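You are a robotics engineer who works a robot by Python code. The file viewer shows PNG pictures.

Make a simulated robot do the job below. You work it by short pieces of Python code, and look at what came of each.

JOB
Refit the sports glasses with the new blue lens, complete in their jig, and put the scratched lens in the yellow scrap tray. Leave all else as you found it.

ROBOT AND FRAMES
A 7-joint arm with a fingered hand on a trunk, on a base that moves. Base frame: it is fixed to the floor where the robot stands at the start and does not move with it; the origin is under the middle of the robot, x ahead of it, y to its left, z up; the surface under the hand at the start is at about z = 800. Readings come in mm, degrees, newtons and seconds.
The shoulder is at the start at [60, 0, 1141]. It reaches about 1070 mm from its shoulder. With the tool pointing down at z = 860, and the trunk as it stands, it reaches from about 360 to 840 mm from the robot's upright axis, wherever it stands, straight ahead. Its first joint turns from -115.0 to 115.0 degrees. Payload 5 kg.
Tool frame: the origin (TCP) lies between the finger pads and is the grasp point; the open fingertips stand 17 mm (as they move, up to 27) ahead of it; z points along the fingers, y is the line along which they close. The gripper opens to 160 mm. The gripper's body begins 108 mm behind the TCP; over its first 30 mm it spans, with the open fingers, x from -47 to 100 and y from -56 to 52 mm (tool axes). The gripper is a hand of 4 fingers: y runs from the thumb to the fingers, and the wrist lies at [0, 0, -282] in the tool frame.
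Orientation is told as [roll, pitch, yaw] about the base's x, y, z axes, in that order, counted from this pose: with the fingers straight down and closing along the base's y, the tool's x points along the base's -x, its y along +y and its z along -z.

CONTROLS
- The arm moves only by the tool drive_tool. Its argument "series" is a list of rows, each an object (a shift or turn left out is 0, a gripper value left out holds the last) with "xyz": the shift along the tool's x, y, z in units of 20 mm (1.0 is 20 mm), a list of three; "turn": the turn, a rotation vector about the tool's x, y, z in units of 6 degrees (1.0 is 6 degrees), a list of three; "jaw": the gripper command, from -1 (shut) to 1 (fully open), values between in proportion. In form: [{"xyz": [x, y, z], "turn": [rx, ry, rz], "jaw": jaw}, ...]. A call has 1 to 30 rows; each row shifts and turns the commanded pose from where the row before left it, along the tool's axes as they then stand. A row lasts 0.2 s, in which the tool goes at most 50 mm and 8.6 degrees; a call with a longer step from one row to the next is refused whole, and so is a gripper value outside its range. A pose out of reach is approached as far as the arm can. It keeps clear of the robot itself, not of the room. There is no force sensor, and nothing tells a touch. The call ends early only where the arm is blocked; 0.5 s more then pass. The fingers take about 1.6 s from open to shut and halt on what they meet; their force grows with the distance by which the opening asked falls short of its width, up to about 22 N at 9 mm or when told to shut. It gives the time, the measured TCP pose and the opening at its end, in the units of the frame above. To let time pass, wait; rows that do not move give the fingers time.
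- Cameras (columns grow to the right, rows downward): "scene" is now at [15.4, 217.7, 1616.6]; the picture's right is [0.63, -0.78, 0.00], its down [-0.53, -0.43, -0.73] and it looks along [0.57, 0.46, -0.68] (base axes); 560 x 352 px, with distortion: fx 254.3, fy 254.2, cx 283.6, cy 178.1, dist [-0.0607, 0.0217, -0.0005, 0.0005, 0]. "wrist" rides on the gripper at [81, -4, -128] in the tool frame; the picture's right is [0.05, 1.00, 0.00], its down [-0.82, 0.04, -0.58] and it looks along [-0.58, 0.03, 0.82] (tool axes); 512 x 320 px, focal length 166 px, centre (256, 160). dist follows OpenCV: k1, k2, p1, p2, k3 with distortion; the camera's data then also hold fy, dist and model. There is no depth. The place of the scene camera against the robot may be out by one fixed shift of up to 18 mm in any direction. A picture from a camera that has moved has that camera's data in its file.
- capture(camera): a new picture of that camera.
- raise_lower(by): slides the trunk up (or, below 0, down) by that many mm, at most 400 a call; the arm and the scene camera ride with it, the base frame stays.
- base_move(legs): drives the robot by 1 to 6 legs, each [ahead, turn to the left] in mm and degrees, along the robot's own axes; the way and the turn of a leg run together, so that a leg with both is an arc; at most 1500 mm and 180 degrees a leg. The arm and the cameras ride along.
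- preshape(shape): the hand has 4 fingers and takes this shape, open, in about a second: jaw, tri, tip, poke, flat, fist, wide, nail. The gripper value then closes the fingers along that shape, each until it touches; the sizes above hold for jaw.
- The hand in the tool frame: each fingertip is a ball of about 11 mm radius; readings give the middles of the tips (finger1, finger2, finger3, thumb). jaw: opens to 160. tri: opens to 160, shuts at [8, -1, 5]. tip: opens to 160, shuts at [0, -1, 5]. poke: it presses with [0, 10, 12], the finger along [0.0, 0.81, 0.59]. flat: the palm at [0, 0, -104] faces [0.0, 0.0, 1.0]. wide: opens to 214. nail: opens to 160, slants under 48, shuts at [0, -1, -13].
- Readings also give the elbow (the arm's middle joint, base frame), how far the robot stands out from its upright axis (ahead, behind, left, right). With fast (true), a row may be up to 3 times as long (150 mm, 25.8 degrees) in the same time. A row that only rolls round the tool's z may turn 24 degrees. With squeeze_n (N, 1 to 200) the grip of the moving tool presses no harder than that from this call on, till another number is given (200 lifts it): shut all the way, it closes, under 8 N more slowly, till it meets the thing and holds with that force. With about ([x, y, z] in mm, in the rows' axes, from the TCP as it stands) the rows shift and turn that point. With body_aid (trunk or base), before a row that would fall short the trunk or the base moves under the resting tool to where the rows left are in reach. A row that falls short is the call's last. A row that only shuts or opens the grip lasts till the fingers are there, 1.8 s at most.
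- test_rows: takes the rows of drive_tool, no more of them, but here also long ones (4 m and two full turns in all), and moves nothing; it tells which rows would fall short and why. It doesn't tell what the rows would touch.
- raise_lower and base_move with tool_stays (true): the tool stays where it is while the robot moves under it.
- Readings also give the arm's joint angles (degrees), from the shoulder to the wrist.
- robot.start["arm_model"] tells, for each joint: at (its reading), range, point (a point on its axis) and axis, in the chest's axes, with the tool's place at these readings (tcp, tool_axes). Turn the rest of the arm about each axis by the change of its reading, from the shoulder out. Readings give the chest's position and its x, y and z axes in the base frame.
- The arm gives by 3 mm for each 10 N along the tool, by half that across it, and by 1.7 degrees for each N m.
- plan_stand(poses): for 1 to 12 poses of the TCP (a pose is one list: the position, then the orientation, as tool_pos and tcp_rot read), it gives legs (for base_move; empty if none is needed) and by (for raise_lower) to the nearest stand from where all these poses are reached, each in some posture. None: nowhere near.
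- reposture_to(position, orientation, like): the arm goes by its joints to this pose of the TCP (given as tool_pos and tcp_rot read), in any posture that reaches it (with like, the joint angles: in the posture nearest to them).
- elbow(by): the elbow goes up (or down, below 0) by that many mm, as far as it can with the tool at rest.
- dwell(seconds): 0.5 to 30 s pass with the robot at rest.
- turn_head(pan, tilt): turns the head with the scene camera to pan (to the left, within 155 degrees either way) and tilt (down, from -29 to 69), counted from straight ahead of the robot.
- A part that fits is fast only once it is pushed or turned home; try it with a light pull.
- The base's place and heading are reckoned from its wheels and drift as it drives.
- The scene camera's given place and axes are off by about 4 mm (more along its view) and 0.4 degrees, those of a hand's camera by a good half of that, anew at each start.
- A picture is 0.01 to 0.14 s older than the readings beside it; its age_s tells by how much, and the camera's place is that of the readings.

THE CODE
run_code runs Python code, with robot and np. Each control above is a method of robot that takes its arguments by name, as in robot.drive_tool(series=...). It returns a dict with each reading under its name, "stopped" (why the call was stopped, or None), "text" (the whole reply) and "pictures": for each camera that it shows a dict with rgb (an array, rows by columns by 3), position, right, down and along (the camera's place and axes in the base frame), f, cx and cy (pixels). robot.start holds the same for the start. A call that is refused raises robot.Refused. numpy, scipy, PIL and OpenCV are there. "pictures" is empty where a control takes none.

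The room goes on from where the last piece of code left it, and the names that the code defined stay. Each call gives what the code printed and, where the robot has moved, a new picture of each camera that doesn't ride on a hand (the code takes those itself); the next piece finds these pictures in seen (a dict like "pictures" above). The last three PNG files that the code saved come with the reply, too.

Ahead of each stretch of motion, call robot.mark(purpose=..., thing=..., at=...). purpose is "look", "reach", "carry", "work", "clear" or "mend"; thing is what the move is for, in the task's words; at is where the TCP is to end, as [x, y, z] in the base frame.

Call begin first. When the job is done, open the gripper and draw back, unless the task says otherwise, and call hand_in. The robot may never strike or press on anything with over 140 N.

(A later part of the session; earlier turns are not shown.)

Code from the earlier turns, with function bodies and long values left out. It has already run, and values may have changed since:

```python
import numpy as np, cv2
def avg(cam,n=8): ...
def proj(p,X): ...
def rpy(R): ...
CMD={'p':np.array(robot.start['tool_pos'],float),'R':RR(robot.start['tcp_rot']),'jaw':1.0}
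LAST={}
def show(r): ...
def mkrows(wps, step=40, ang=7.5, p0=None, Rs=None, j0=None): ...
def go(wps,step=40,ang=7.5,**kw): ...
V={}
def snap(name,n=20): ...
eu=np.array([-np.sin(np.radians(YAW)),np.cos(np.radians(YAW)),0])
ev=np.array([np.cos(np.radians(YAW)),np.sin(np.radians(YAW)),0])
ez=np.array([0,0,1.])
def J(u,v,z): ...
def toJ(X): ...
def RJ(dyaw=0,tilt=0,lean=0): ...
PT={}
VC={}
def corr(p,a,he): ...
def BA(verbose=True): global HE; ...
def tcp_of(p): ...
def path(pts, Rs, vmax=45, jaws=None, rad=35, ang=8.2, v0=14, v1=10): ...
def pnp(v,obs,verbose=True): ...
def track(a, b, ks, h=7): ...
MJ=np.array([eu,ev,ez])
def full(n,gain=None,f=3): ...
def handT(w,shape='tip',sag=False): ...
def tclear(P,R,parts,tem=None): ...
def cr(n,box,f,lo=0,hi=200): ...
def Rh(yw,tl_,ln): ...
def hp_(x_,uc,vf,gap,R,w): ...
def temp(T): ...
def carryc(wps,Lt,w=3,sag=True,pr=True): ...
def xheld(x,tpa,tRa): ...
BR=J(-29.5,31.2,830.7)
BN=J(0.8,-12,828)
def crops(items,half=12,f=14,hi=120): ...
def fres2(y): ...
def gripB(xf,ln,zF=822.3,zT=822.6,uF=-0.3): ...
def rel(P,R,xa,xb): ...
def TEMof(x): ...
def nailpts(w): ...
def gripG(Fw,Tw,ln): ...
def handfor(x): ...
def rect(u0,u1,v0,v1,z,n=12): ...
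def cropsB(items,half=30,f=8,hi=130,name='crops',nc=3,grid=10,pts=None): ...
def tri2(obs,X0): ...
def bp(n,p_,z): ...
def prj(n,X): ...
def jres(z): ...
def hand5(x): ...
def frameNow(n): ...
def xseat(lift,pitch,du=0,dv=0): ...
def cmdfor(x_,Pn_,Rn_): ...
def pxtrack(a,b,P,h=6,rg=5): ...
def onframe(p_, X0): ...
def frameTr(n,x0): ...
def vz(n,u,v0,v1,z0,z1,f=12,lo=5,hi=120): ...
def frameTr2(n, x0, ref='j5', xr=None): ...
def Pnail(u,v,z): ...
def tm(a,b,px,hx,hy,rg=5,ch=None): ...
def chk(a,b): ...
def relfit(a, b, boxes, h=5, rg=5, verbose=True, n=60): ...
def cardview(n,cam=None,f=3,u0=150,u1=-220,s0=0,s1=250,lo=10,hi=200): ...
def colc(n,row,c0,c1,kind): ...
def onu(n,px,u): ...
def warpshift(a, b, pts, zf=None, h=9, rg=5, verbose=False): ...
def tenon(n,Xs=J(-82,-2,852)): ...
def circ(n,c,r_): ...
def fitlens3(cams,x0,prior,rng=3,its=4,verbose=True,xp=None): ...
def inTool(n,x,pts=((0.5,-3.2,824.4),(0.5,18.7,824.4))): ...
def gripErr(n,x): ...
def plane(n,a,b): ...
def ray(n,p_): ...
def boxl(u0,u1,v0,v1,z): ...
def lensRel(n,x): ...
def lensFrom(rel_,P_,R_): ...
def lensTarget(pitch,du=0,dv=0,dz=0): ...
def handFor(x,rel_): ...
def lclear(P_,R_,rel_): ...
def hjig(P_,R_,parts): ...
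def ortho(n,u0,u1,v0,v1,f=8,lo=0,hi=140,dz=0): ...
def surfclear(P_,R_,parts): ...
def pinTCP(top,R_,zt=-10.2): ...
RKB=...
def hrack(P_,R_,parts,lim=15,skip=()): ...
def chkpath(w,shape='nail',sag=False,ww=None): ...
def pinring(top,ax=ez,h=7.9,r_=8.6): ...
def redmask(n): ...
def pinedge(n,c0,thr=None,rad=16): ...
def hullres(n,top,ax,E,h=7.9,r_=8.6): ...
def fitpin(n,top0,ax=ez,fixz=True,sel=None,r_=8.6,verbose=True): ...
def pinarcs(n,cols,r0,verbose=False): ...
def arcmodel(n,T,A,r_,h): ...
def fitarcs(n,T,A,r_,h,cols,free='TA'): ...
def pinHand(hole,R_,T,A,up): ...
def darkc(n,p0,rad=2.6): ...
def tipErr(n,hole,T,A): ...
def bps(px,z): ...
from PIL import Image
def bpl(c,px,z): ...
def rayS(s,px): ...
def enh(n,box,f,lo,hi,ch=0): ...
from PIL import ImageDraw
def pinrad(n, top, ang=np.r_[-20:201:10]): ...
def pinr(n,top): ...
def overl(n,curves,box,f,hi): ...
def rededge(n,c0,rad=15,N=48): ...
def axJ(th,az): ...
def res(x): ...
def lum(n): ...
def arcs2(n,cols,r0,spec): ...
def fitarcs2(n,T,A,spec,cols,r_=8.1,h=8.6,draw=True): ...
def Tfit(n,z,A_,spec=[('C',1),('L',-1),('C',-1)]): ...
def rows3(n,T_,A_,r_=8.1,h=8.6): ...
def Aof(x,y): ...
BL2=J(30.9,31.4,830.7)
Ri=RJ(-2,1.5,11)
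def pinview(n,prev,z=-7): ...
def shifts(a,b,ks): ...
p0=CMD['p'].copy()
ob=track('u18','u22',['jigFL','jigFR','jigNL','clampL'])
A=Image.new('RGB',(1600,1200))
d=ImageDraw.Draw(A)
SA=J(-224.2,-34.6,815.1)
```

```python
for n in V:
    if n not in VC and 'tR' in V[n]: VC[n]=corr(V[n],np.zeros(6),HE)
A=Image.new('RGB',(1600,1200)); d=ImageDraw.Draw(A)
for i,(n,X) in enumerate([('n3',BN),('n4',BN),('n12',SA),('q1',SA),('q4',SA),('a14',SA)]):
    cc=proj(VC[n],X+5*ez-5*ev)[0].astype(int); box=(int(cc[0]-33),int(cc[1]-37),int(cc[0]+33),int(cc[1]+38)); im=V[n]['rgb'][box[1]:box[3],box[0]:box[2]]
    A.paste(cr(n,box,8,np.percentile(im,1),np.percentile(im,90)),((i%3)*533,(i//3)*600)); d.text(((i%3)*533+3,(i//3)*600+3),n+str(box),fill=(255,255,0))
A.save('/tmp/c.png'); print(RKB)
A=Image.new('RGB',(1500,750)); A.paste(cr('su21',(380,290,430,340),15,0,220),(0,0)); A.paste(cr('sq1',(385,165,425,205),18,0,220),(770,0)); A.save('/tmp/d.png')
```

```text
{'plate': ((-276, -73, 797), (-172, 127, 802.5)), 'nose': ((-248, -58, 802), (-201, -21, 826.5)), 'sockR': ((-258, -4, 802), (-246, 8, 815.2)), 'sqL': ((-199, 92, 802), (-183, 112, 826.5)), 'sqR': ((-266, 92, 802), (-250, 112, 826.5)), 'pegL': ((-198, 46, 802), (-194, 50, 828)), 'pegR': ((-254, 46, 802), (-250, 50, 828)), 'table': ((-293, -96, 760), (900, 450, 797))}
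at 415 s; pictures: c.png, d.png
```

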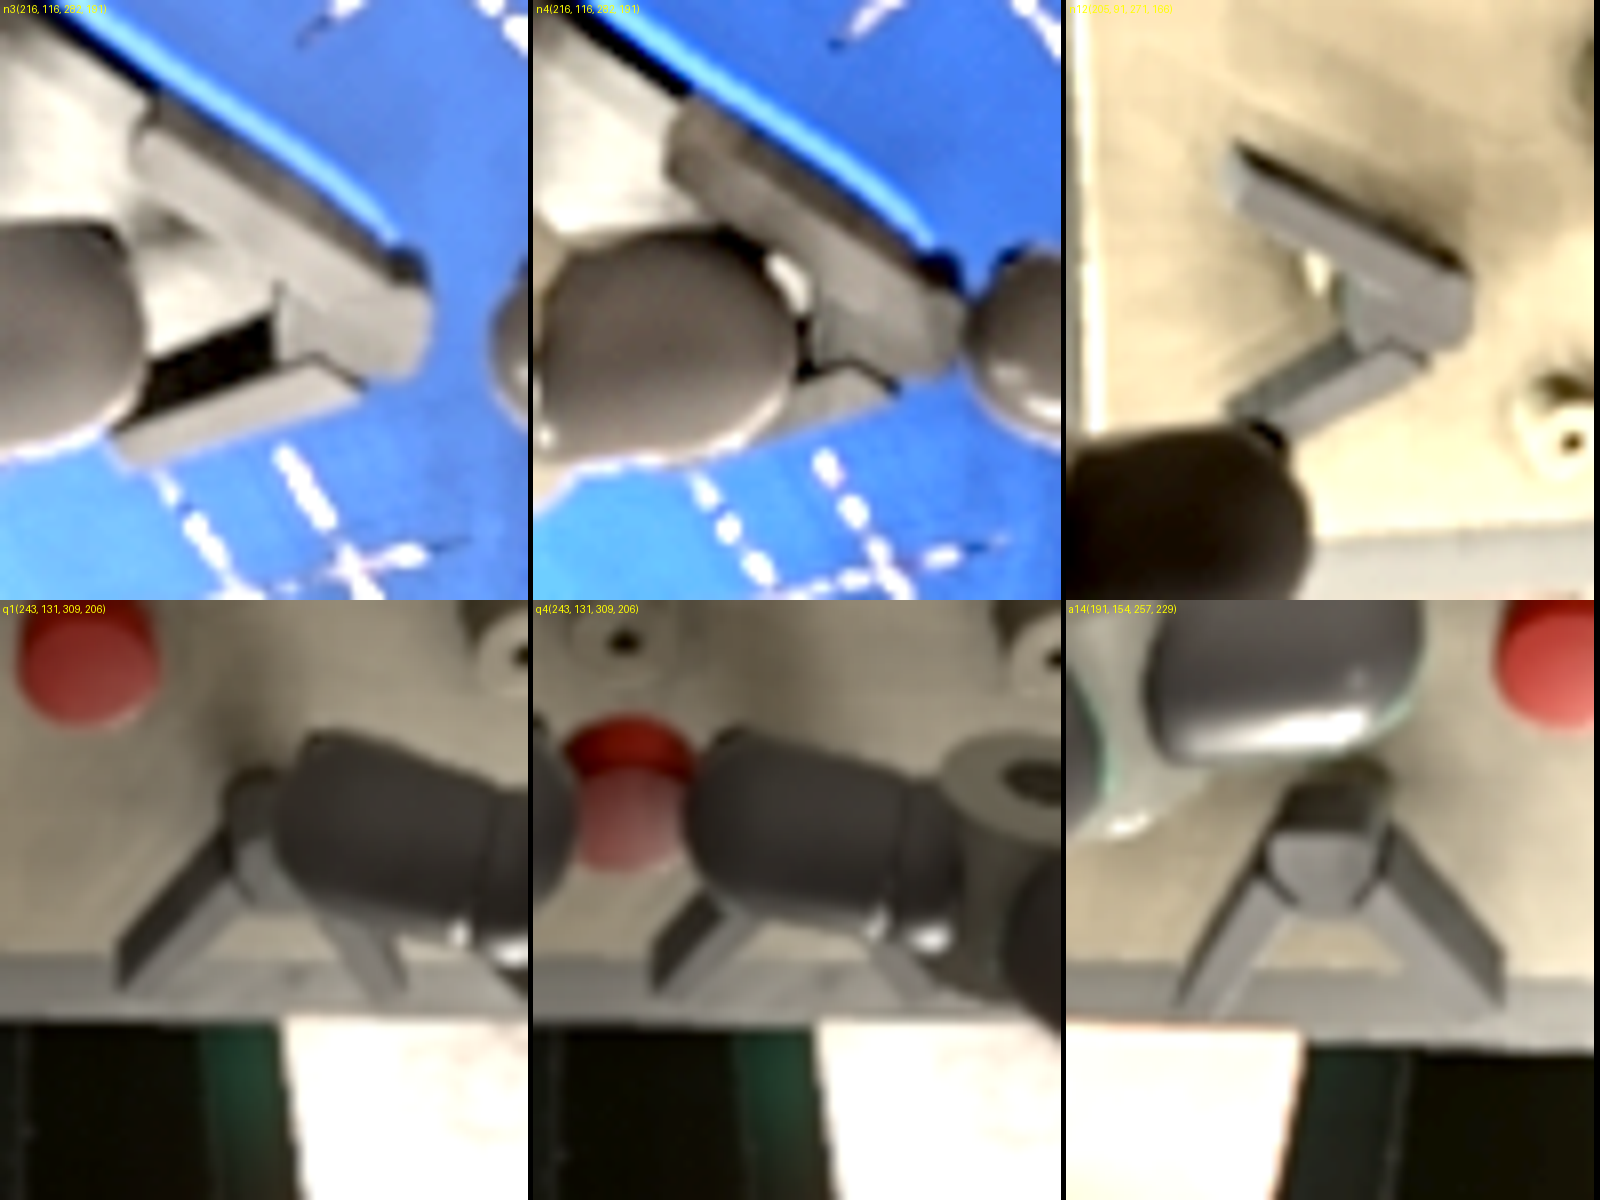

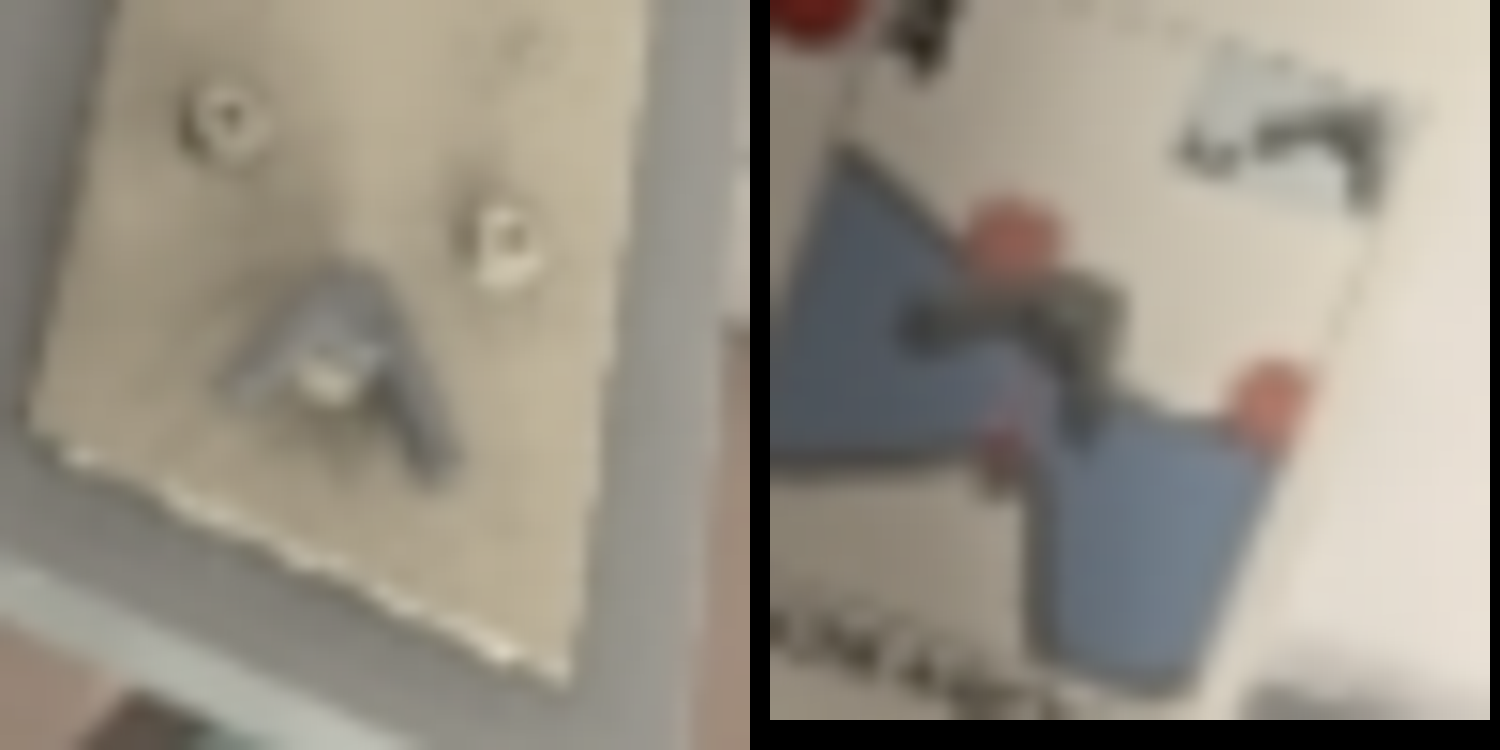

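```python
tp=[n for n in V if 'tips' in V[n] and V[n]['tips'][1,2]>2 and V[n]['tips'][0,1]>80 and V[n]['tips'][1,1]<60]
for n in tp: print(n,toJ(V[n]['tp']).round(0),rpy(V[n]['tR']).round(0),V[n]['tips'].round(0).tolist())
sel=tp[::max(1,len(tp)//4)][:4]
A=Image.new('RGB',(1600,1000)); d=ImageDraw.Draw(A)
for i,n in enumerate(sel):
    im=V[n]['rgb']; A.paste(cr(n,(176,100,336,200),5,0,np.percentile(im[110:210,200:300],95)),((i%2)*800,(i//2)*500)); d.text(((i%2)*800+3,(i//2)*500+3),n,fill=(255,255,0))
A.save('/tmp/c.png')
```

```text
e1 [-50. -14. 856.] [-5. 20. 88.] [[30.0, 125.0, -16.0], [-0.0, 49.0, 7.0], [-31.0, 126.0, -15.0], [0.0, -51.0, 4.0]]
e3 [-51. -14. 856.] [-5. 20. 88.] [[31.0, 124.0, -15.0], [-1.0, 44.0, 4.0], [-30.0, 124.0, -14.0], [-1.0, -48.0, 2.0]]
e4 [-51. -14. 856.] [-5. 20. 88.] [[30.0, 119.0, -10.0], [1.0, 43.0, 4.0], [-30.0, 122.0, -12.0], [0.0, -47.0, 2.0]]
e12 [-50. -17. 849.] [-4. 20. 89.] [[29.0, 124.0, -14.0], [1.0, 45.0, 3.0], [-30.0, 124.0, -15.0], [-0.0, -46.0, 0.0]]
e14 [-50. -17. 850.] [-4. 20. 89.] [[30.0, 96.0, 4.0], [-0.0, 44.0, 2.0], [-30.0, 95.0, 4.0], [-0.0, -42.0, -0.0]]
e15 [-51. -17. 848.] [-4. 20. 89.] [[30.0, 95.0, 4.0], [1.0, 45.0, 3.0], [-30.0, 95.0, 4.0], [-0.0, -40.0, -1.0]]
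e24 [-44. -17. 850.] [-4. 20. 89.] [[30.0, 124.0, -16.0], [0.0, 45.0, 2.0], [-29.0, 122.0, -14.0], [1.0, -47.0, 0.0]]
h1 [-52.  -3. 919.] [ -1.   9. 120.] [[30.0, 123.0, -13.0], [0.0, 32.0, 6.0], [-30.0, 125.0, -14.0], [1.0, -36.0, 4.0]]
h2 [-55.  -6. 846.] [ -1.   9. 120.] [[30.0, 123.0, -13.0], [0.0, 32.0, 6.0], [-30.0, 125.0, -14.0], [1.0, -36.0, 4.0]]
h3 [-56.  -4. 850.] [  1.   9. 119.] [[30.0, 118.0, -9.0], [-0.0, 23.0, 5.0], [-30.0, 122.0, -13.0], [0.0, -26.0, 3.0]]
h4 [-56.  -4. 850.] [  1.   9. 119.] [[30.0, 118.0, -9.0], [-0.0, 23.0, 5.0], [-30.0, 122.0, -13.0], [0.0, -26.0, 3.0]]
h5 [ -7.  -7. 845.] [ -0. -24. 102.] [[31.0, 121.0, -10.0], [0.0, 28.0, 6.0], [-30.0, 124.0, -14.0], [0.0, -30.0, 4.0]]
h6 [  4.  16. 868.] [  0. -20.  91.] [[30.0, 118.0, -10.0], [0.0, 8.0, 4.0], [-29.0, 119.0, -10.0], [-0.0, -15.0, 3.0]]
h7 [  5.  20. 870.] [  0. -20.  96.] [[30.0, 106.0, -1.0], [0.0, 8.0, 5.0], [-30.0, 107.0, -1.0], [0.0, -12.0, 3.0]]
h8 [  5.  23. 899.] [ -0. -21.  96.] [[30.0, 95.0, 5.0], [0.0, 8.0, 5.0], [-30.0, 95.0, 5.0], [0.0, -12.0, 3.0]]
h9 [ 44. 180. 907.] [  0. -18.  83.] [[30.0, 95.0, 5.0], [0.0, 8.0, 5.0], [-30.0, 95.0, 5.0], [0.0, -12.0, 3.0]]
h10 [ 38. 181. 862.] [ -0. -19.  83.] [[30.0, 95.0, 5.0], [0.0, 8.0, 5.0], [-30.0, 95.0, 5.0], [0.0, -12.0, 3.0]]
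h11 [ 39. 152. 849.] [ -0. -14.  88.] [[30.0, 124.0, -15.0], [-0.0, 48.0, 5.0], [-30.0, 124.0, -14.0], [-1.0, -51.0, 4.0]]
i1 [-25.  -6. 904.] [  1. -10. 152.] [[30.0, 125.0, -15.0], [1.0, 44.0, 7.0], [-30.0, 121.0, -13.0], [-0.0, -46.0, 4.0]]
i2 [-31.  -9. 836.] [  1. -10. 152.] [[30.0, 125.0, -15.0], [1.0, 44.0, 7.0], [-30.0, 121.0, -13.0], [-0.0, -46.0, 4.0]]
i3 [-28.  -7. 831.] [  1. -10. 152.] [[30.0, 125.0, -15.0], [0.0, 44.0, 5.0], [-30.0, 121.0, -13.0], [-0.0, -44.0, 3.0]]
i4 [-27. -12. 832.] [  1. -10. 152.] [[30.0, 125.0, -15.0], [0.0, 44.0, 5.0], [-30.0, 121.0, -13.0], [-0.0, -44.0, 3.0]]
i5 [-26.  -9. 832.] [  1. -10. 151.] [[30.0, 118.0, -9.0], [1.0, 35.0, 5.0], [-30.0, 116.0, -6.0], [-0.0, -39.0, 4.0]]
i6 [-26.  -9. 840.] [  1. -10. 150.] [[30.0, 105.0, -1.0], [-0.0, 28.0, 5.0], [-30.0, 108.0, -1.0], [-0.0, -33.0, 4.0]]
i7 [-25.  -7. 834.] [  1. -10. 151.] [[30.0, 122.0, -12.0], [-0.0, 46.0, 8.0], [-30.0, 124.0, -14.0], [-1.0, -47.0, 4.0]]
j1 [-55.  12. 906.] [ -2. -14. -87.] [[30.0, 124.0, -15.0], [0.0, 43.0, 7.0], [-30.0, 125.0, -15.0], [0.0, -46.0, 4.0]]
j2 [-62.  14. 842.] [ -2. -14. -88.] [[30.0, 124.0, -15.0], [0.0, 43.0, 7.0], [-30.0, 125.0, -15.0], [0.0, -46.0, 4.0]]
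j3 [-62.  12. 830.] [ -2. -14. -88.] [[30.0, 124.0, -15.0], [0.0, 43.0, 7.0], [-30.0, 125.0, -15.0], [0.0, -46.0, 4.0]]
j4 [-63.  15. 843.] [ -2. -13. -88.] [[30.0, 100.0, 3.0], [0.0, 36.0, 6.0], [-30.0, 95.0, 5.0], [0.0, -39.0, 4.0]]
j5 [-17.   4. 855.] [   8.   -6. -109.] [[30.0, 100.0, 3.0], [0.0, 36.0, 6.0], [-30.0, 95.0, 5.0], [0.0, -39.0, 4.0]]
j6 [-22.   3. 848.] [   9.   -6. -108.] [[30.0, 100.0, 3.0], [0.0, 36.0, 6.0], [-30.0, 95.0, 5.0], [0.0, -39.0, 4.0]]
j7 [-21.   5. 845.] [  10.   -6. -108.] [[30.0, 100.0, 3.0], [0.0, 36.0, 6.0], [-30.0, 95.0, 5.0], [0.0, -39.0, 4.0]]
j8 [-20.   6. 844.] [  12.   -4. -108.] [[30.0, 100.0, 3.0], [0.0, 36.0, 6.0], [-30.0, 95.0, 5.0], [0.0, -39.0, 4.0]]
j8b [-20.   6. 844.] [  12.   -4. -108.] [[30.0, 100.0, 3.0], [0.0, 36.0, 6.0], [-30.0, 95.0, 5.0], [0.0, -39.0, 4.0]]
j9 [-20.   6. 844.] [  11.   -3. -108.] [[30.0, 100.0, 3.0], [0.0, 36.0, 6.0], [-30.0, 95.0, 5.0], [0.0, -39.0, 4.0]]
j10 [-18.   8. 843.] [  11.   -2. -108.] [[30.0, 123.0, -14.0], [-0.0, 41.0, 6.0], [-30.0, 123.0, -14.0], [0.0, -43.0, 4.0]]
j11 [-22.   0. 844.] [  11.   -2. -108.] [[30.0, 125.0, -15.0], [-0.0, 41.0, 6.0], [-30.0, 125.0, -15.0], [0.0, -43.0, 4.0]]
j12 [-20.   4. 853.] [  11.   -2. -108.] [[30.0, 125.0, -15.0], [0.0, 42.0, 6.0], [-30.0, 125.0, -15.0], [0.0, -43.0, 4.0]]
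j13 [-10.  -7. 861.] [  11.   -2. -117.] [[30.0, 125.0, -15.0], [0.0, 42.0, 6.0], [-30.0, 125.0, -15.0], [0.0, -43.0, 4.0]]
j14 [-14.  -6. 849.] [  11.   -2. -117.] [[30.0, 125.0, -15.0], [0.0, 42.0, 6.0], [-30.0, 125.0, -15.0], [0.0, -43.0, 4.0]]
j15 [-13.  -6. 847.] [  11.   -2. -117.] [[30.0, 125.0, -15.0], [-0.0, 40.0, 7.0], [-30.0, 125.0, -15.0], [0.0, -43.0, 4.0]]
k1 [ -81.   -5. 1003.] [  0.   0. -84.] [[30.0, 125.0, -15.0], [-0.0, 30.0, 6.0], [-30.0, 121.0, -11.0], [0.0, -32.0, 4.0]]
k2 [-82.  14. 974.] [  0.   0. -84.] [[30.0, 125.0, -15.0], [0.0, 31.0, 6.0], [-30.0, 121.0, -11.0], [0.0, -32.0, 4.0]]
k3 [  83.   -9. 1005.] [  0.   0. -84.] [[30.0, 125.0, -15.0], [0.0, 31.0, 6.0], [-30.0, 121.0, -11.0], [0.0, -32.0, 4.0]]
m1 [  83.   -9. 1005.] [  0.   0. -84.] [[30.0, 125.0, -15.0], [0.0, 31.0, 6.0], [-30.0, 121.0, -11.0], [0.0, -32.0, 4.0]]
m2 [ 82.  13. 976.] [  0.   0. -84.] [[30.0, 125.0, -15.0], [0.0, 31.0, 6.0], [-30.0, 121.0, -11.0], [0.0, -32.0, 4.0]]
m3 [-80.  -0. 974.] [ -0.   0. -78.] [[30.0, 125.0, -15.0], [0.0, 31.0, 6.0], [-30.0, 121.0, -11.0], [0.0, -32.0, 4.0]]
m4 [-81.   3. 973.] [ -0.   0. -78.] [[30.0, 102.0, 3.0], [-0.0, 12.0, 5.0], [-30.0, 100.0, 2.0], [0.0, -16.0, 3.0]]
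m5 [-83.   1. 967.] [ -0.   0. -78.] [[30.0, 95.0, 4.0], [-0.0, 12.0, 5.0], [-30.0, 95.0, 5.0], [0.0, -16.0, 3.0]]
m6 [-82.   1. 967.] [  0.   0. -78.] [[30.0, 95.0, 4.0], [-0.0, 12.0, 5.0], [-30.0, 95.0, 5.0], [0.0, -16.0, 3.0]]
m7 [-82.   2. 966.] [  0.   0. -78.] [[30.0, 95.0, 4.0], [-0.0, 12.0, 5.0], [-30.0, 95.0, 5.0], [0.0, -16.0, 3.0]]
m8 [-81.  -1. 972.] [  0.   0. -78.] [[30.0, 95.0, 4.0], [-0.0, 12.0, 5.0], [-30.0, 95.0, 5.0], [0.0, -16.0, 3.0]]
m9 [-82.   0. 975.] [  0.   0. -78.] [[30.0, 95.0, 4.0], [-0.0, 12.0, 5.0], [-30.0, 95.0, 5.0], [0.0, -16.0, 3.0]]
m10 [-80.  -3. 986.] [  0.   0. -78.] [[30.0, 95.0, 4.0], [-0.0, 12.0, 5.0], [-30.0, 95.0, 5.0], [0.0, -16.0, 3.0]]
m11 [-81.   0. 984.] [  3.   0. -78.] [[30.0, 95.0, 4.0], [-0.0, 12.0, 5.0], [-30.0, 95.0, 5.0], [0.0, -16.0, 3.0]]
m12 [-81.  -2. 979.] [  3.   0. -78.] [[30.0, 95.0, 4.0], [-0.0, 12.0, 5.0], [-30.0, 95.0, 5.0], [0.0, -16.0, 3.0]]
m13 [-81.  -2. 975.] [  2.   0. -78.] [[30.0, 95.0, 4.0], [-0.0, 12.0, 5.0], [-30.0, 95.0, 5.0], [0.0, -16.0, 3.0]]
m14 [-81.  -0. 967.] [  2.   0. -78.] [[30.0, 95.0, 4.0], [0.0, 11.0, 4.0], [-30.0, 95.0, 5.0], [0.0, -16.0, 3.0]]
m15 [-80.  -1. 975.] [  2.   0. -78.] [[30.0, 95.0, 4.0], [0.0, 10.0, 5.0], [-30.0, 95.0, 5.0], [0.0, -16.0, 3.0]]
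m16 [-81.   0. 968.] [  2.   0. -78.] [[30.0, 95.0, 4.0], [0.0, 10.0, 5.0], [-30.0, 95.0, 5.0], [0.0, -16.0, 3.0]]
at 415 s; pictures: c.png
```

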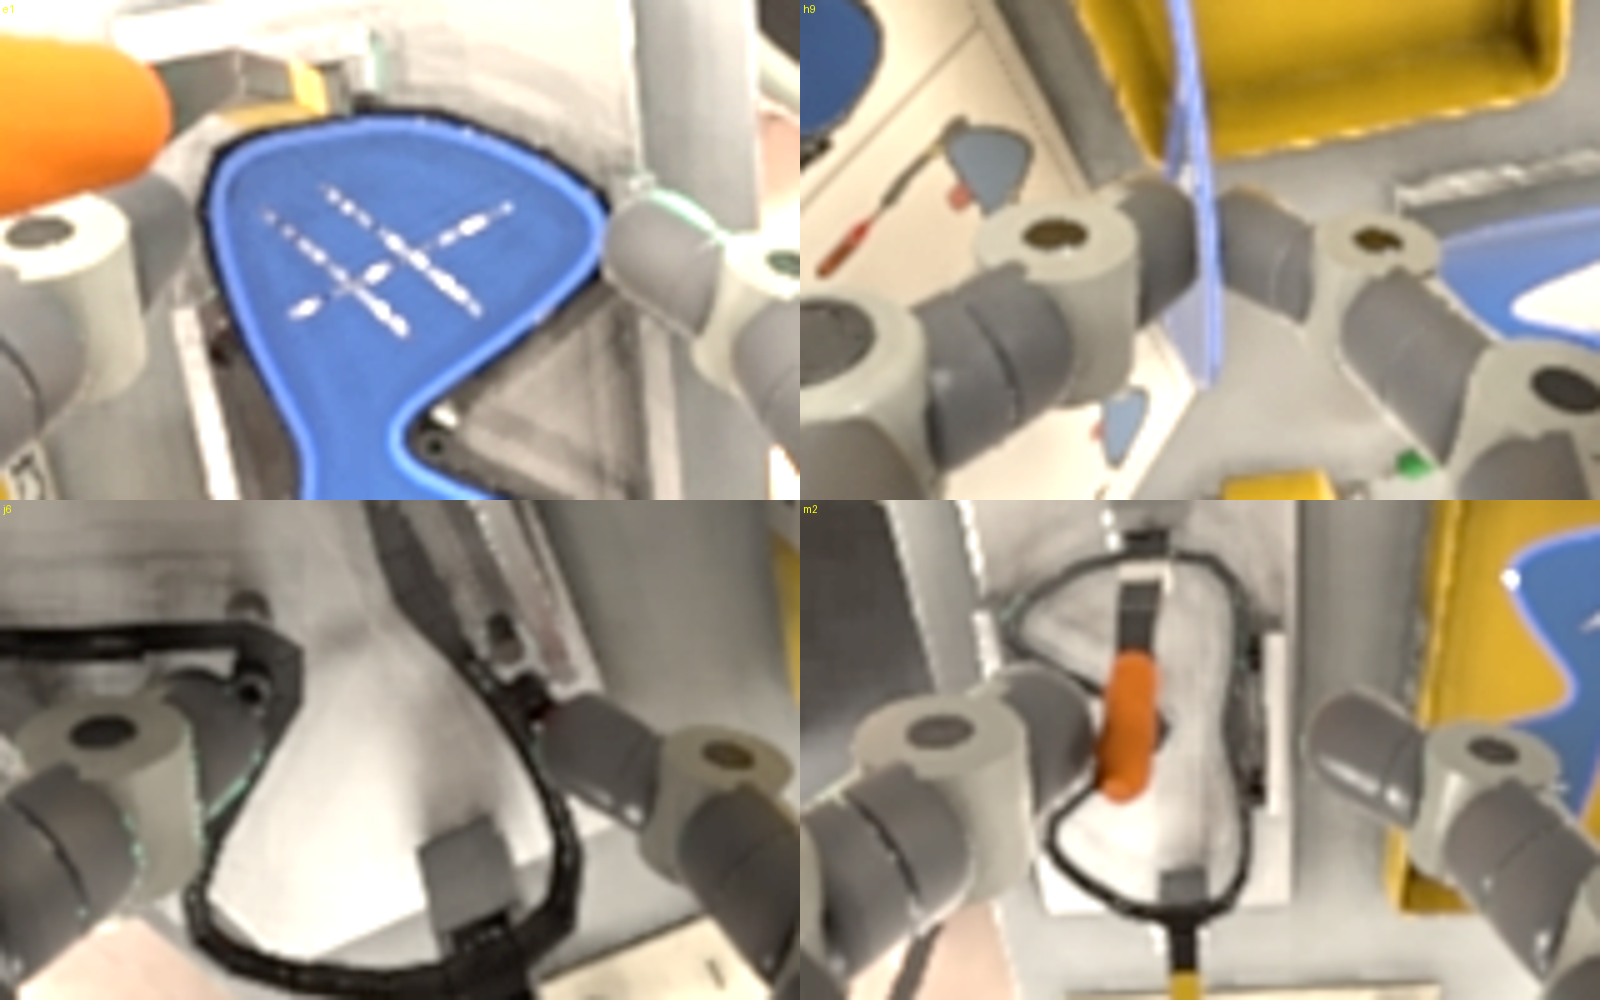

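```python
Rn=RJ(2,5,0); Ht=handT(14,'tip',True)
for dy,ti in ((2,5),(3,5),(2,6)):
    print(dy,ti,tclear(J(0.8,-7.7,842),RJ(dy,ti,0),Ht),hjig(J(0.8,-7.7,842),RJ(dy,ti,0),Ht))
print(hrack(J(-224.2,-30.3,830.5),Rn,Ht,skip=('nose',)))
Pr=J(-224.2,-30.3,885)
w=path([J(30,35,862),J(0,92,895),J(-190,92,895),Pr],[(.08,Ri),(.3,RJ(0,0,0)),(.75,RJ(0,0,0)),(1,Rn)],vmax=45,rad=50)
for x in chkpath(w,'nail',False,29): print(x)
rows,_,_,_=mkrows(w,ang=8.5); print(len(rows),robot.test_rows(series=rows)['text'])
```

```text
2 5 {'cam': 4.2, 'rod': 11.7, 'body': 24.6, 'thumb': 66.4, 'f2': 63.6, 'f1': 36.0, 'f3': 40.1} {'thumb': ('plN', 7.6), 'f2': ('fw', 13.0), 'f1': ('tray', 9.0), 'f3': ('tray', 8.4)}
3 5 {'cam': 5.6, 'rod': 13.1, 'body': 24.6, 'thumb': 66.3, 'f2': 63.2, 'f1': 35.3, 'f3': 40.7} {'thumb': ('plN', 7.6), 'f2': ('fw', 13.0), 'f1': ('tray', 9.2), 'f3': ('tray', 8.3)}
2 6 {'cam': 6.2, 'rod': 14.1, 'body': 24.8, 'thumb': 66.4, 'f2': 63.6, 'f1': 35.3, 'f3': 39.2} {'thumb': ('plN', 7.3), 'f2': ('fw', 13.4), 'f1': ('tray', 10.6), 'f3': ('tray', 10.0)}
{'thumb': ('plate', 9.8), 'f2': ('plate', 12.1), 'f1': ('pegL', 4.0), 'f3': ('pegR', 5.5)}
([30.0, 34.0, 847.0], -2, 'cam', 11.5)
([24.0, 45.0, 866.0], -2, 'body', 25.1)
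([6.0, 75.0, 885.0], -1, 'body', 45.2)
([-34.0, 91.0, 894.0], 0, 'thumb', 32.2)
([-79.0, 92.0, 895.0], 0, 'thumb', 3.2)
([-124.0, 92.0, 895.0], 0, 'thumb', 27.7)
([-168.0, 87.0, 895.0], 0, 'body', 59.6)
([-199.0, 56.0, 892.0], 0, 'cam', 45.4)
([-212.0, 13.0, 889.0], 1, 'cam', 31.4)
([-220.0, -14.0, 886.0], 2, 'cam', 40.0)
([-224.0, -30.0, 885.0], 2, 'cam', 51.9)
([-224.0, -30.0, 885.0], 2, 'cam', 52.0)
12 every row is in reach
fingertips at the last pose, as now bent (base frame): [[554.0, 180.0, 912.0], [466.0, 127.0, 901.0], [567.0, 121.0, 909.0], [416.0, 114.0, 898.0]]
at 415 s; pictures: scene
```

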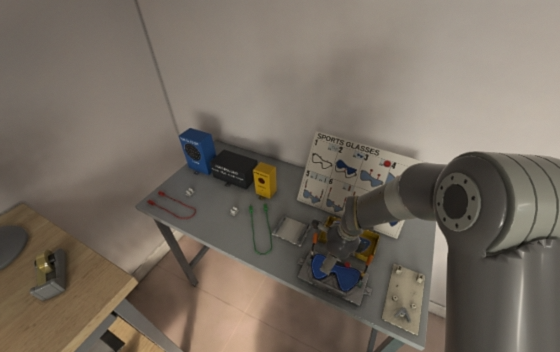

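```python
Rn=RJ(4,5.5,0); print(tclear(J(0.8,-7.7,842),Rn,Ht))
offA=3.5*eu+0.8*ev+1.5*ez   # actual minus commanded since the trunk was moved
Pr=J(-224.2,-30.3,880)-offA
w=path([J(28,35,862),J(-3,110,895),J(-195,110,895),Pr],[(.08,Ri),(.3,RJ(0,0,0)),(.75,RJ(0,0,0)),(1,Rn)],vmax=45,rad=50)
ck=chkpath([(x[0]+offA,)+x[1:] for x in w],'nail',False,29); print([x[2:] for x in ck])
rows,_,_,_=mkrows(w,ang=8.5); t=robot.test_rows(series=rows)['text']; print(len(rows),t)
if 'every row is in reach' in t and min(x[3] for x in ck)>10:
    robot.mark(purpose='reach',thing='nose piece',at=[float(a) for a in Pr])
    r=go(w,ang=8.5)
    r=robot.preshape(shape='tip'); CMD['jaw']=1; show(r)
    snap('v1',40); VC['v1']=corr(V['v1'],np.zeros(6),HE); full('v1')
    V['sv1']=avg('scene',20); cr('sv1',(300,225,430,345),9,0,200).save('/tmp/s.png')
```

```text
{'cam': 8.0, 'rod': 15.8, 'body': 24.8, 'thumb': 66.0, 'f2': 62.9, 'f1': 34.4, 'f3': 40.9}
[('cam', 12.2), ('body', 24.4), ('body', 49.2), ('thumb', 50.6), ('thumb', 24.7), ('thumb', 30.9), ('thumb', 64.0), ('cam', 71.9), ('cam', 36.5), ('cam', 32.7), ('cam', 44.1), ('cam', 53.6)]
12 every row is in reach
fingertips at the last pose, as now bent (base frame): [[552.0, 180.0, 906.0], [466.0, 124.0, 894.0], [567.0, 122.0, 904.0], [416.0, 109.0, 891.0]]
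t 418.2 pos [443.4, 117.7, 881.8] rot [5.8, 0.0, -74.1] w 27.5 stop None | cmd [444.  113.9 878.5] [  5.5   0.  -74. ]
  tips [[29.9, 123.2, -14.8], [-0.3, 24.7, -11.6], [-29.8, 122.8, -12.6], [-0.2, -27.5, -14.1]] q [-17.2, 18.1, 0.0, 134.6, -7.0, 24.9, -4.4] chest [0.0, 0.4, 1138.6]
t 419.1 pos [443.2, 117.8, 881.6] rot [5.6, -0.1, -74.1] w 158.3 stop None | cmd [444.  113.9 878.5] [  5.5   0.  -74. ]
  tips [[29.9, 123.2, -14.8], [0.0, 89.6, 6.1], [-29.8, 122.8, -12.6], [0.1, -89.4, 5.1]] q [-17.2, 18.2, 0.0, 134.5, -7.0, 25.1, -4.4] chest [0.1, 0.5, 1138.5]
std 3.4589681187267143
v1 cam [ 404.   191.9 1008.4] in tool [  81.8   -4.9 -128. ]
std 0.7591474440614981
at 419 s; pictures: scene, full.png, s.png
```

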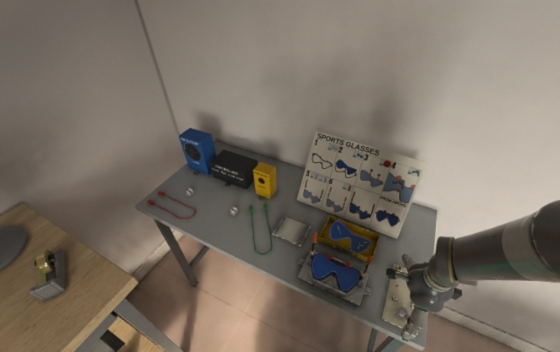

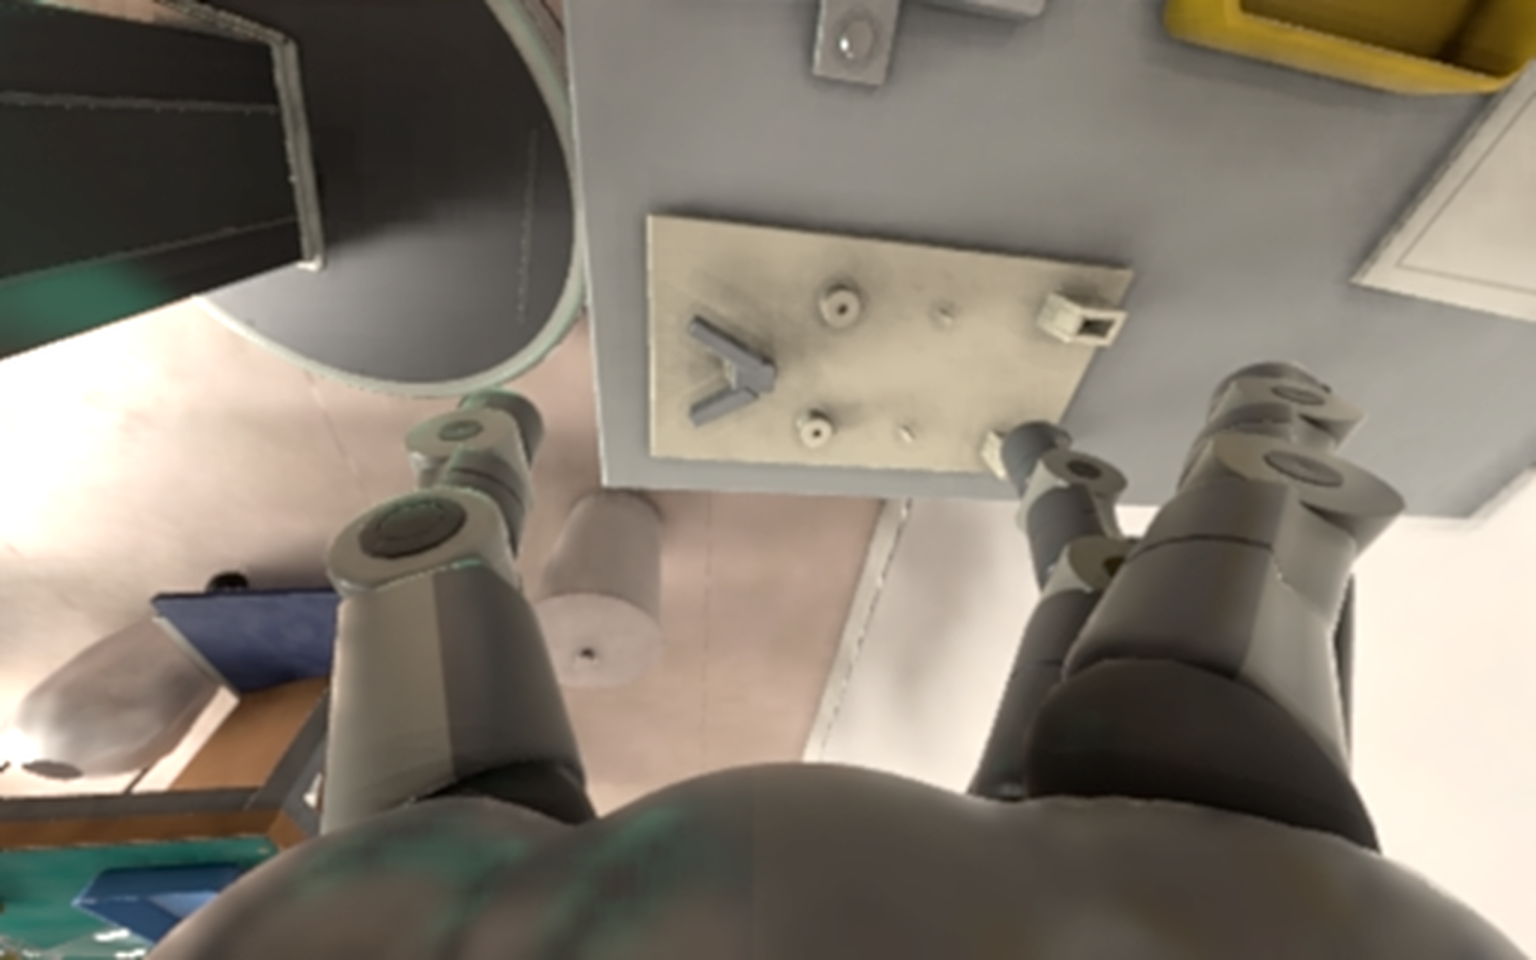

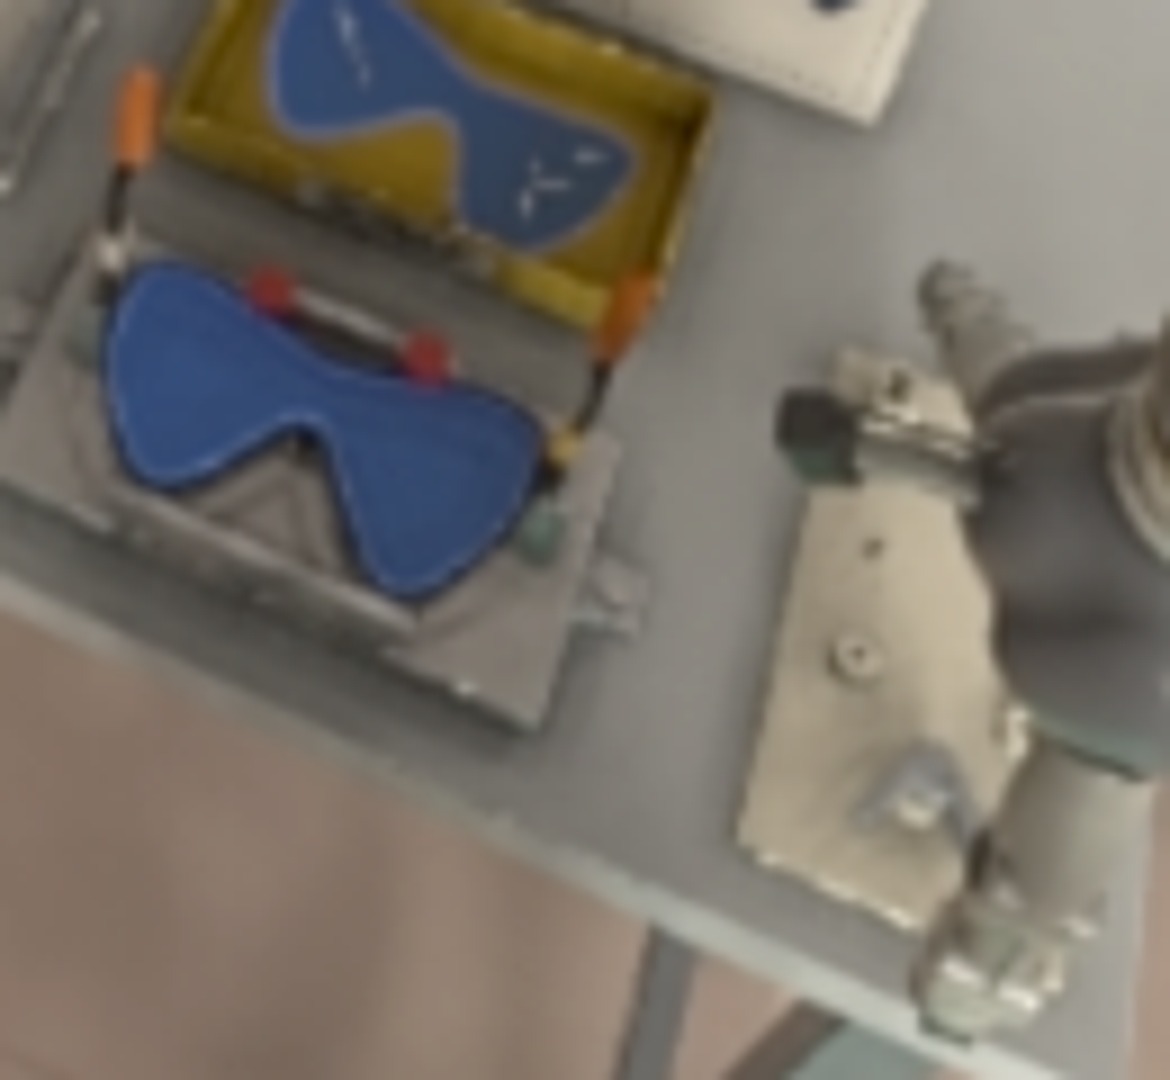

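```python
PT['sockL']=J(-195.9,2.6,815.2)
ob={k:darkc('v1',proj(VC['v1'],PT[k])[0],2.2) for k in ('sockL','sockR')}
ob.update(track('n12','v1',['rackNL','rackNR','rackFL'])); print(ob)
P_,R_=pnp('v1',ob); print({k:(np.array(v)-proj(VC['v1'],PT[k])[0]).round(2) for k,v in ob.items()})
def nose_polys():
    # outlines relative to the stem's root (u,v,z)
    hub=np.array([(6,12.4),(-6,12.4),(-6,-4),(6,-4)]); out=[]
    def prism(p,z0,z1):
        a=np.c_[p,np.broadcast_to(z1,len(p))]; b=np.c_[p,np.broadcast_to(z0,len(p))]
        return [np.vstack([a,a[:1]]),np.vstack([b,b[:1]])]
    out+=prism(hub,0,9)
    for s_ in (1,-1):
        wg=np.array([(22.2*s_,-18.6),(17*s_,-21.4),(4.2*s_,1.4),(9.4*s_,4.3)]); z1=np.array([10.7,10.7,9.5,9.5]); out+=prism(wg,z1-9,z1)
    return out
def nose_world(root,Rw=np.eye(3)): return [root+(p@MJ)@Rw.T for p in nose_polys()]
def noseover(n,root,Rw=np.eye(3),f=11,tops=True):
    cc=proj(VC[n],root+5*ez-4*ev)[0].astype(int); box=(int(cc[0]-32),int(cc[1]-34),int(cc[0]+32),int(cc[1]+34)); im=V[n]['rgb'][box[1]:box[3],box[0]:box[2]]
    return overl(n,nose_world(root,Rw)[::2] if tops else nose_world(root,Rw),box,f,np.percentile(im,92))
A=Image.new('RGB',(1500,1500))
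A.paste(noseover('v1',SA),(0,0)); A.paste(noseover('n12',SA),(750,0)); A.paste(noseover('n3',BN),(0,750)); A.paste(noseover('n2',BN),(750,750)); A.save('/tmp/c.png')
```

```text
{'sockL': array([280.36526012, 102.73565699]), 'sockR': array([271.81672642, 143.99162592]), 'rackNL': (np.float64(215.39), np.float64(70.95)), 'rackFL': (np.float64(377.12), np.float64(90.05))}
v1 tcp [-223.3  -30.4  880.7] act-cmd [4.4 0.7 2.2] rms 0.14
{'sockL': array([-0.08,  0.16]), 'sockR': array([ 0.18, -0.19]), 'rackNL': array([-0.23, -0.02]), 'rackFL': array([0.02, 0.04])}
at 419 s; pictures: c.png
```

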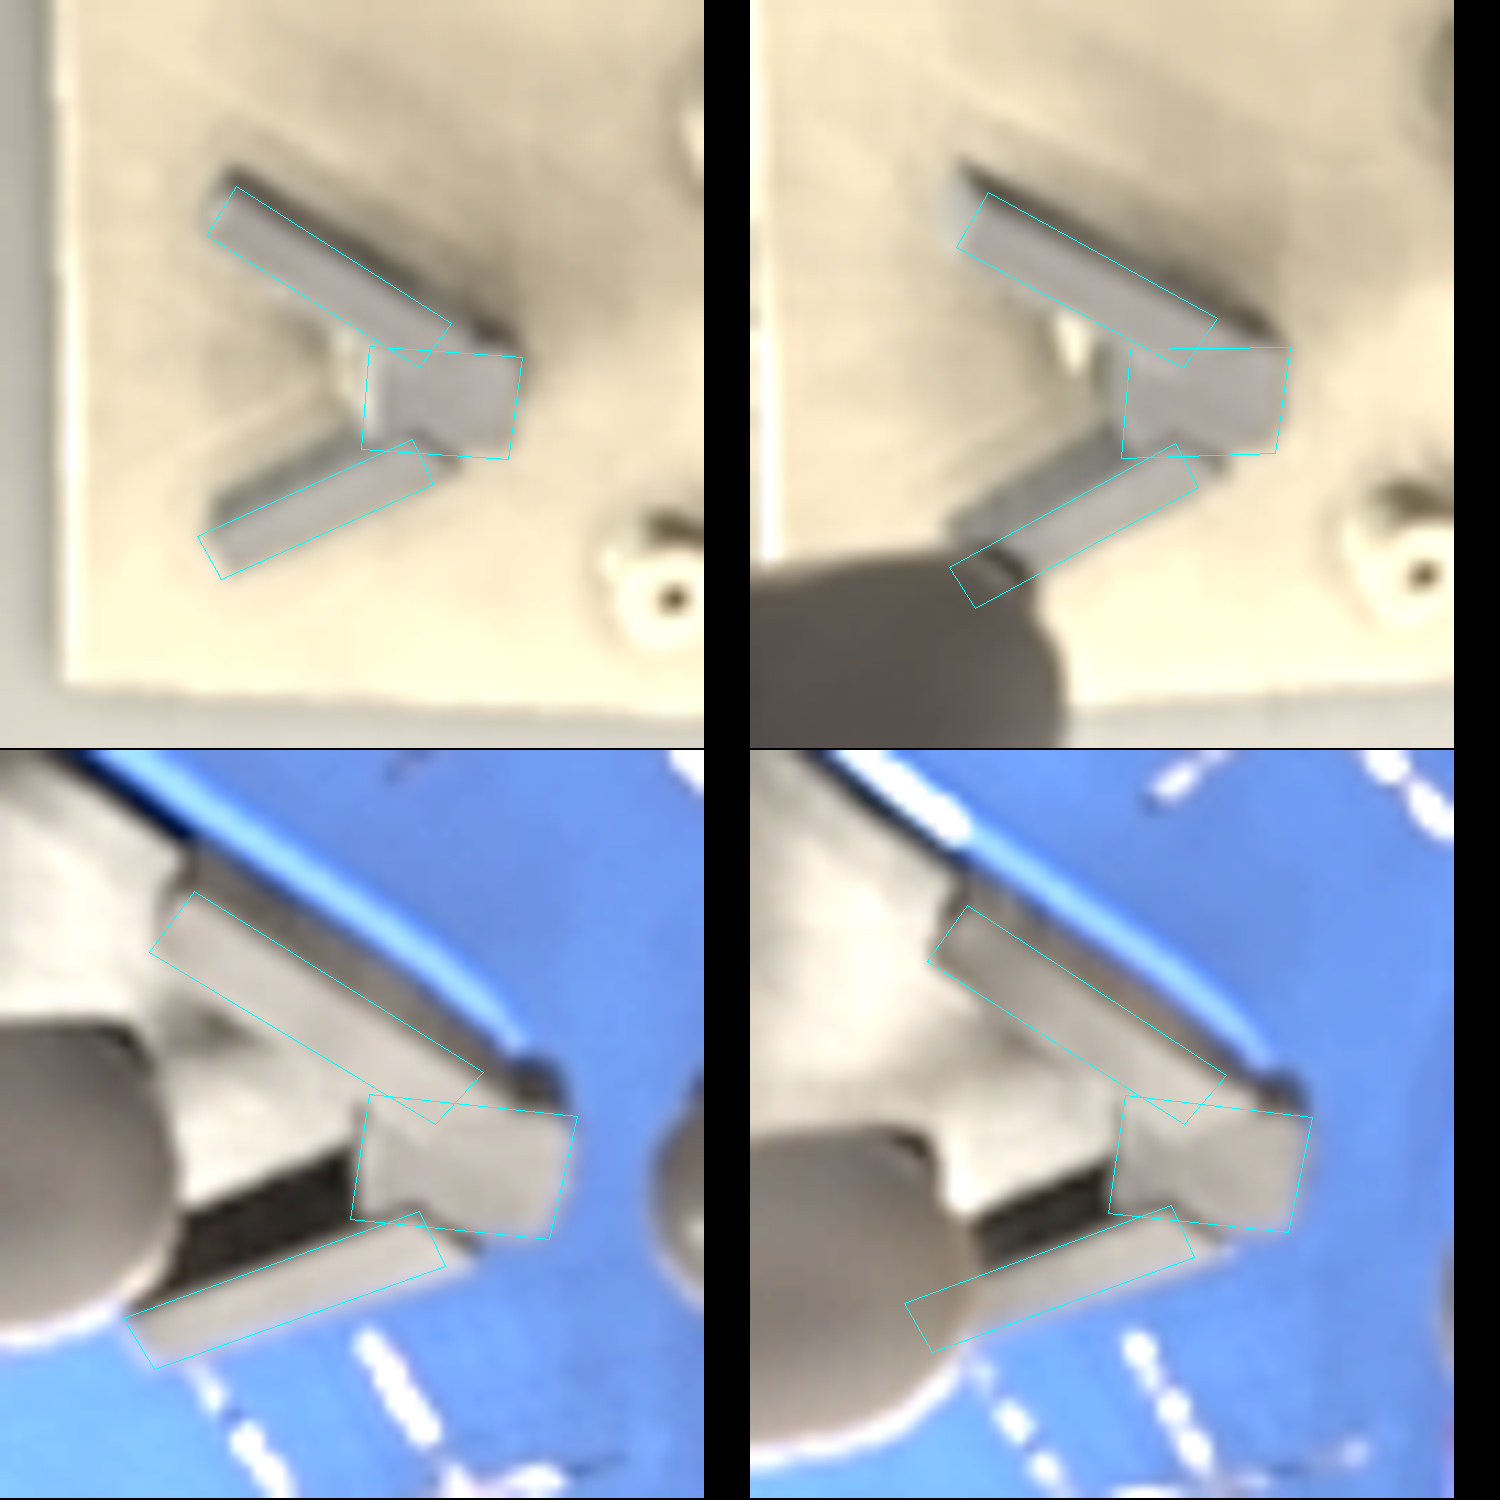

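```python
Rn=RJ(3,6,0); offA=P_-CMD['p']
Pn=J(-224.2+1.0,-34.6+3.8,829.2); Pc=Pn-offA
p0=CMD['p'].copy()
w=[(p0+(Pc-p0)*f,Rn,j/80-1,50) for f,j in [(.1,138),(.25,116),(.4,94),(.55,74),(.68,56),(.8,42),(.9,36),(.96,34),(1,34)]]
robot.mark(purpose='reach',thing='nose piece',at=[float(a) for a in Pn])
r=go(w)
KR=['sockL','sockR','rackNL','rackNR','rackFL','rectL']
snap('v2',40); ob=track('v1','v2',KR); P_,R_=pnp('v2',ob); print({k:(np.array(v)-proj(VC['v2'],PT[k])[0]).round(2) for k,v in ob.items()})
print('tips',[ (toJ(P_+R_@np.array(t))-toJ(SA)).round(1) for t in np.array(LAST['fingertips'])[[1,3]]])
noseover('v2',SA,f=14).save('/tmp/c.png'); full('v2')
```

```text
t 421.4 pos [442.5, 117.8, 826.9] rot [6.0, 0.1, -75.1] w 46.3 stop None | cmd [443.6 113.9 827. ] [  6.   0. -75.]
  tips [[29.9, 123.2, -14.8], [-0.2, 28.2, 6.5], [-29.7, 124.6, -15.1], [-0.4, -42.6, 5.2]] q [-17.5, 26.2, -0.2, 135.0, -4.2, 14.7, -0.8] chest [0.0, 0.5, 1138.6]
std 3.9812996013253015
v2 cam [402.9 192.9 954.3] in tool [  83.    -5.6 -128.5]
v2 tcp [-223.1  -32.9  826.9] act-cmd [ 4.5 -1.4 -0.1] rms 0.25
{'sockL': array([ 0.04, -0.35]), 'sockR': array([-0.53,  0.1 ]), 'rackNL': array([0.17, 0.09]), 'rackNR': array([0.13, 0.42]), 'rackFL': array([0.14, 0.09]), 'rectL': array([-0.08, -0.29])}
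tips [array([ 2.3, 30.4,  8.3]), array([ -1.3, -40.1,   2.2])]
at 422 s; pictures: scene, c.png, full.png
```

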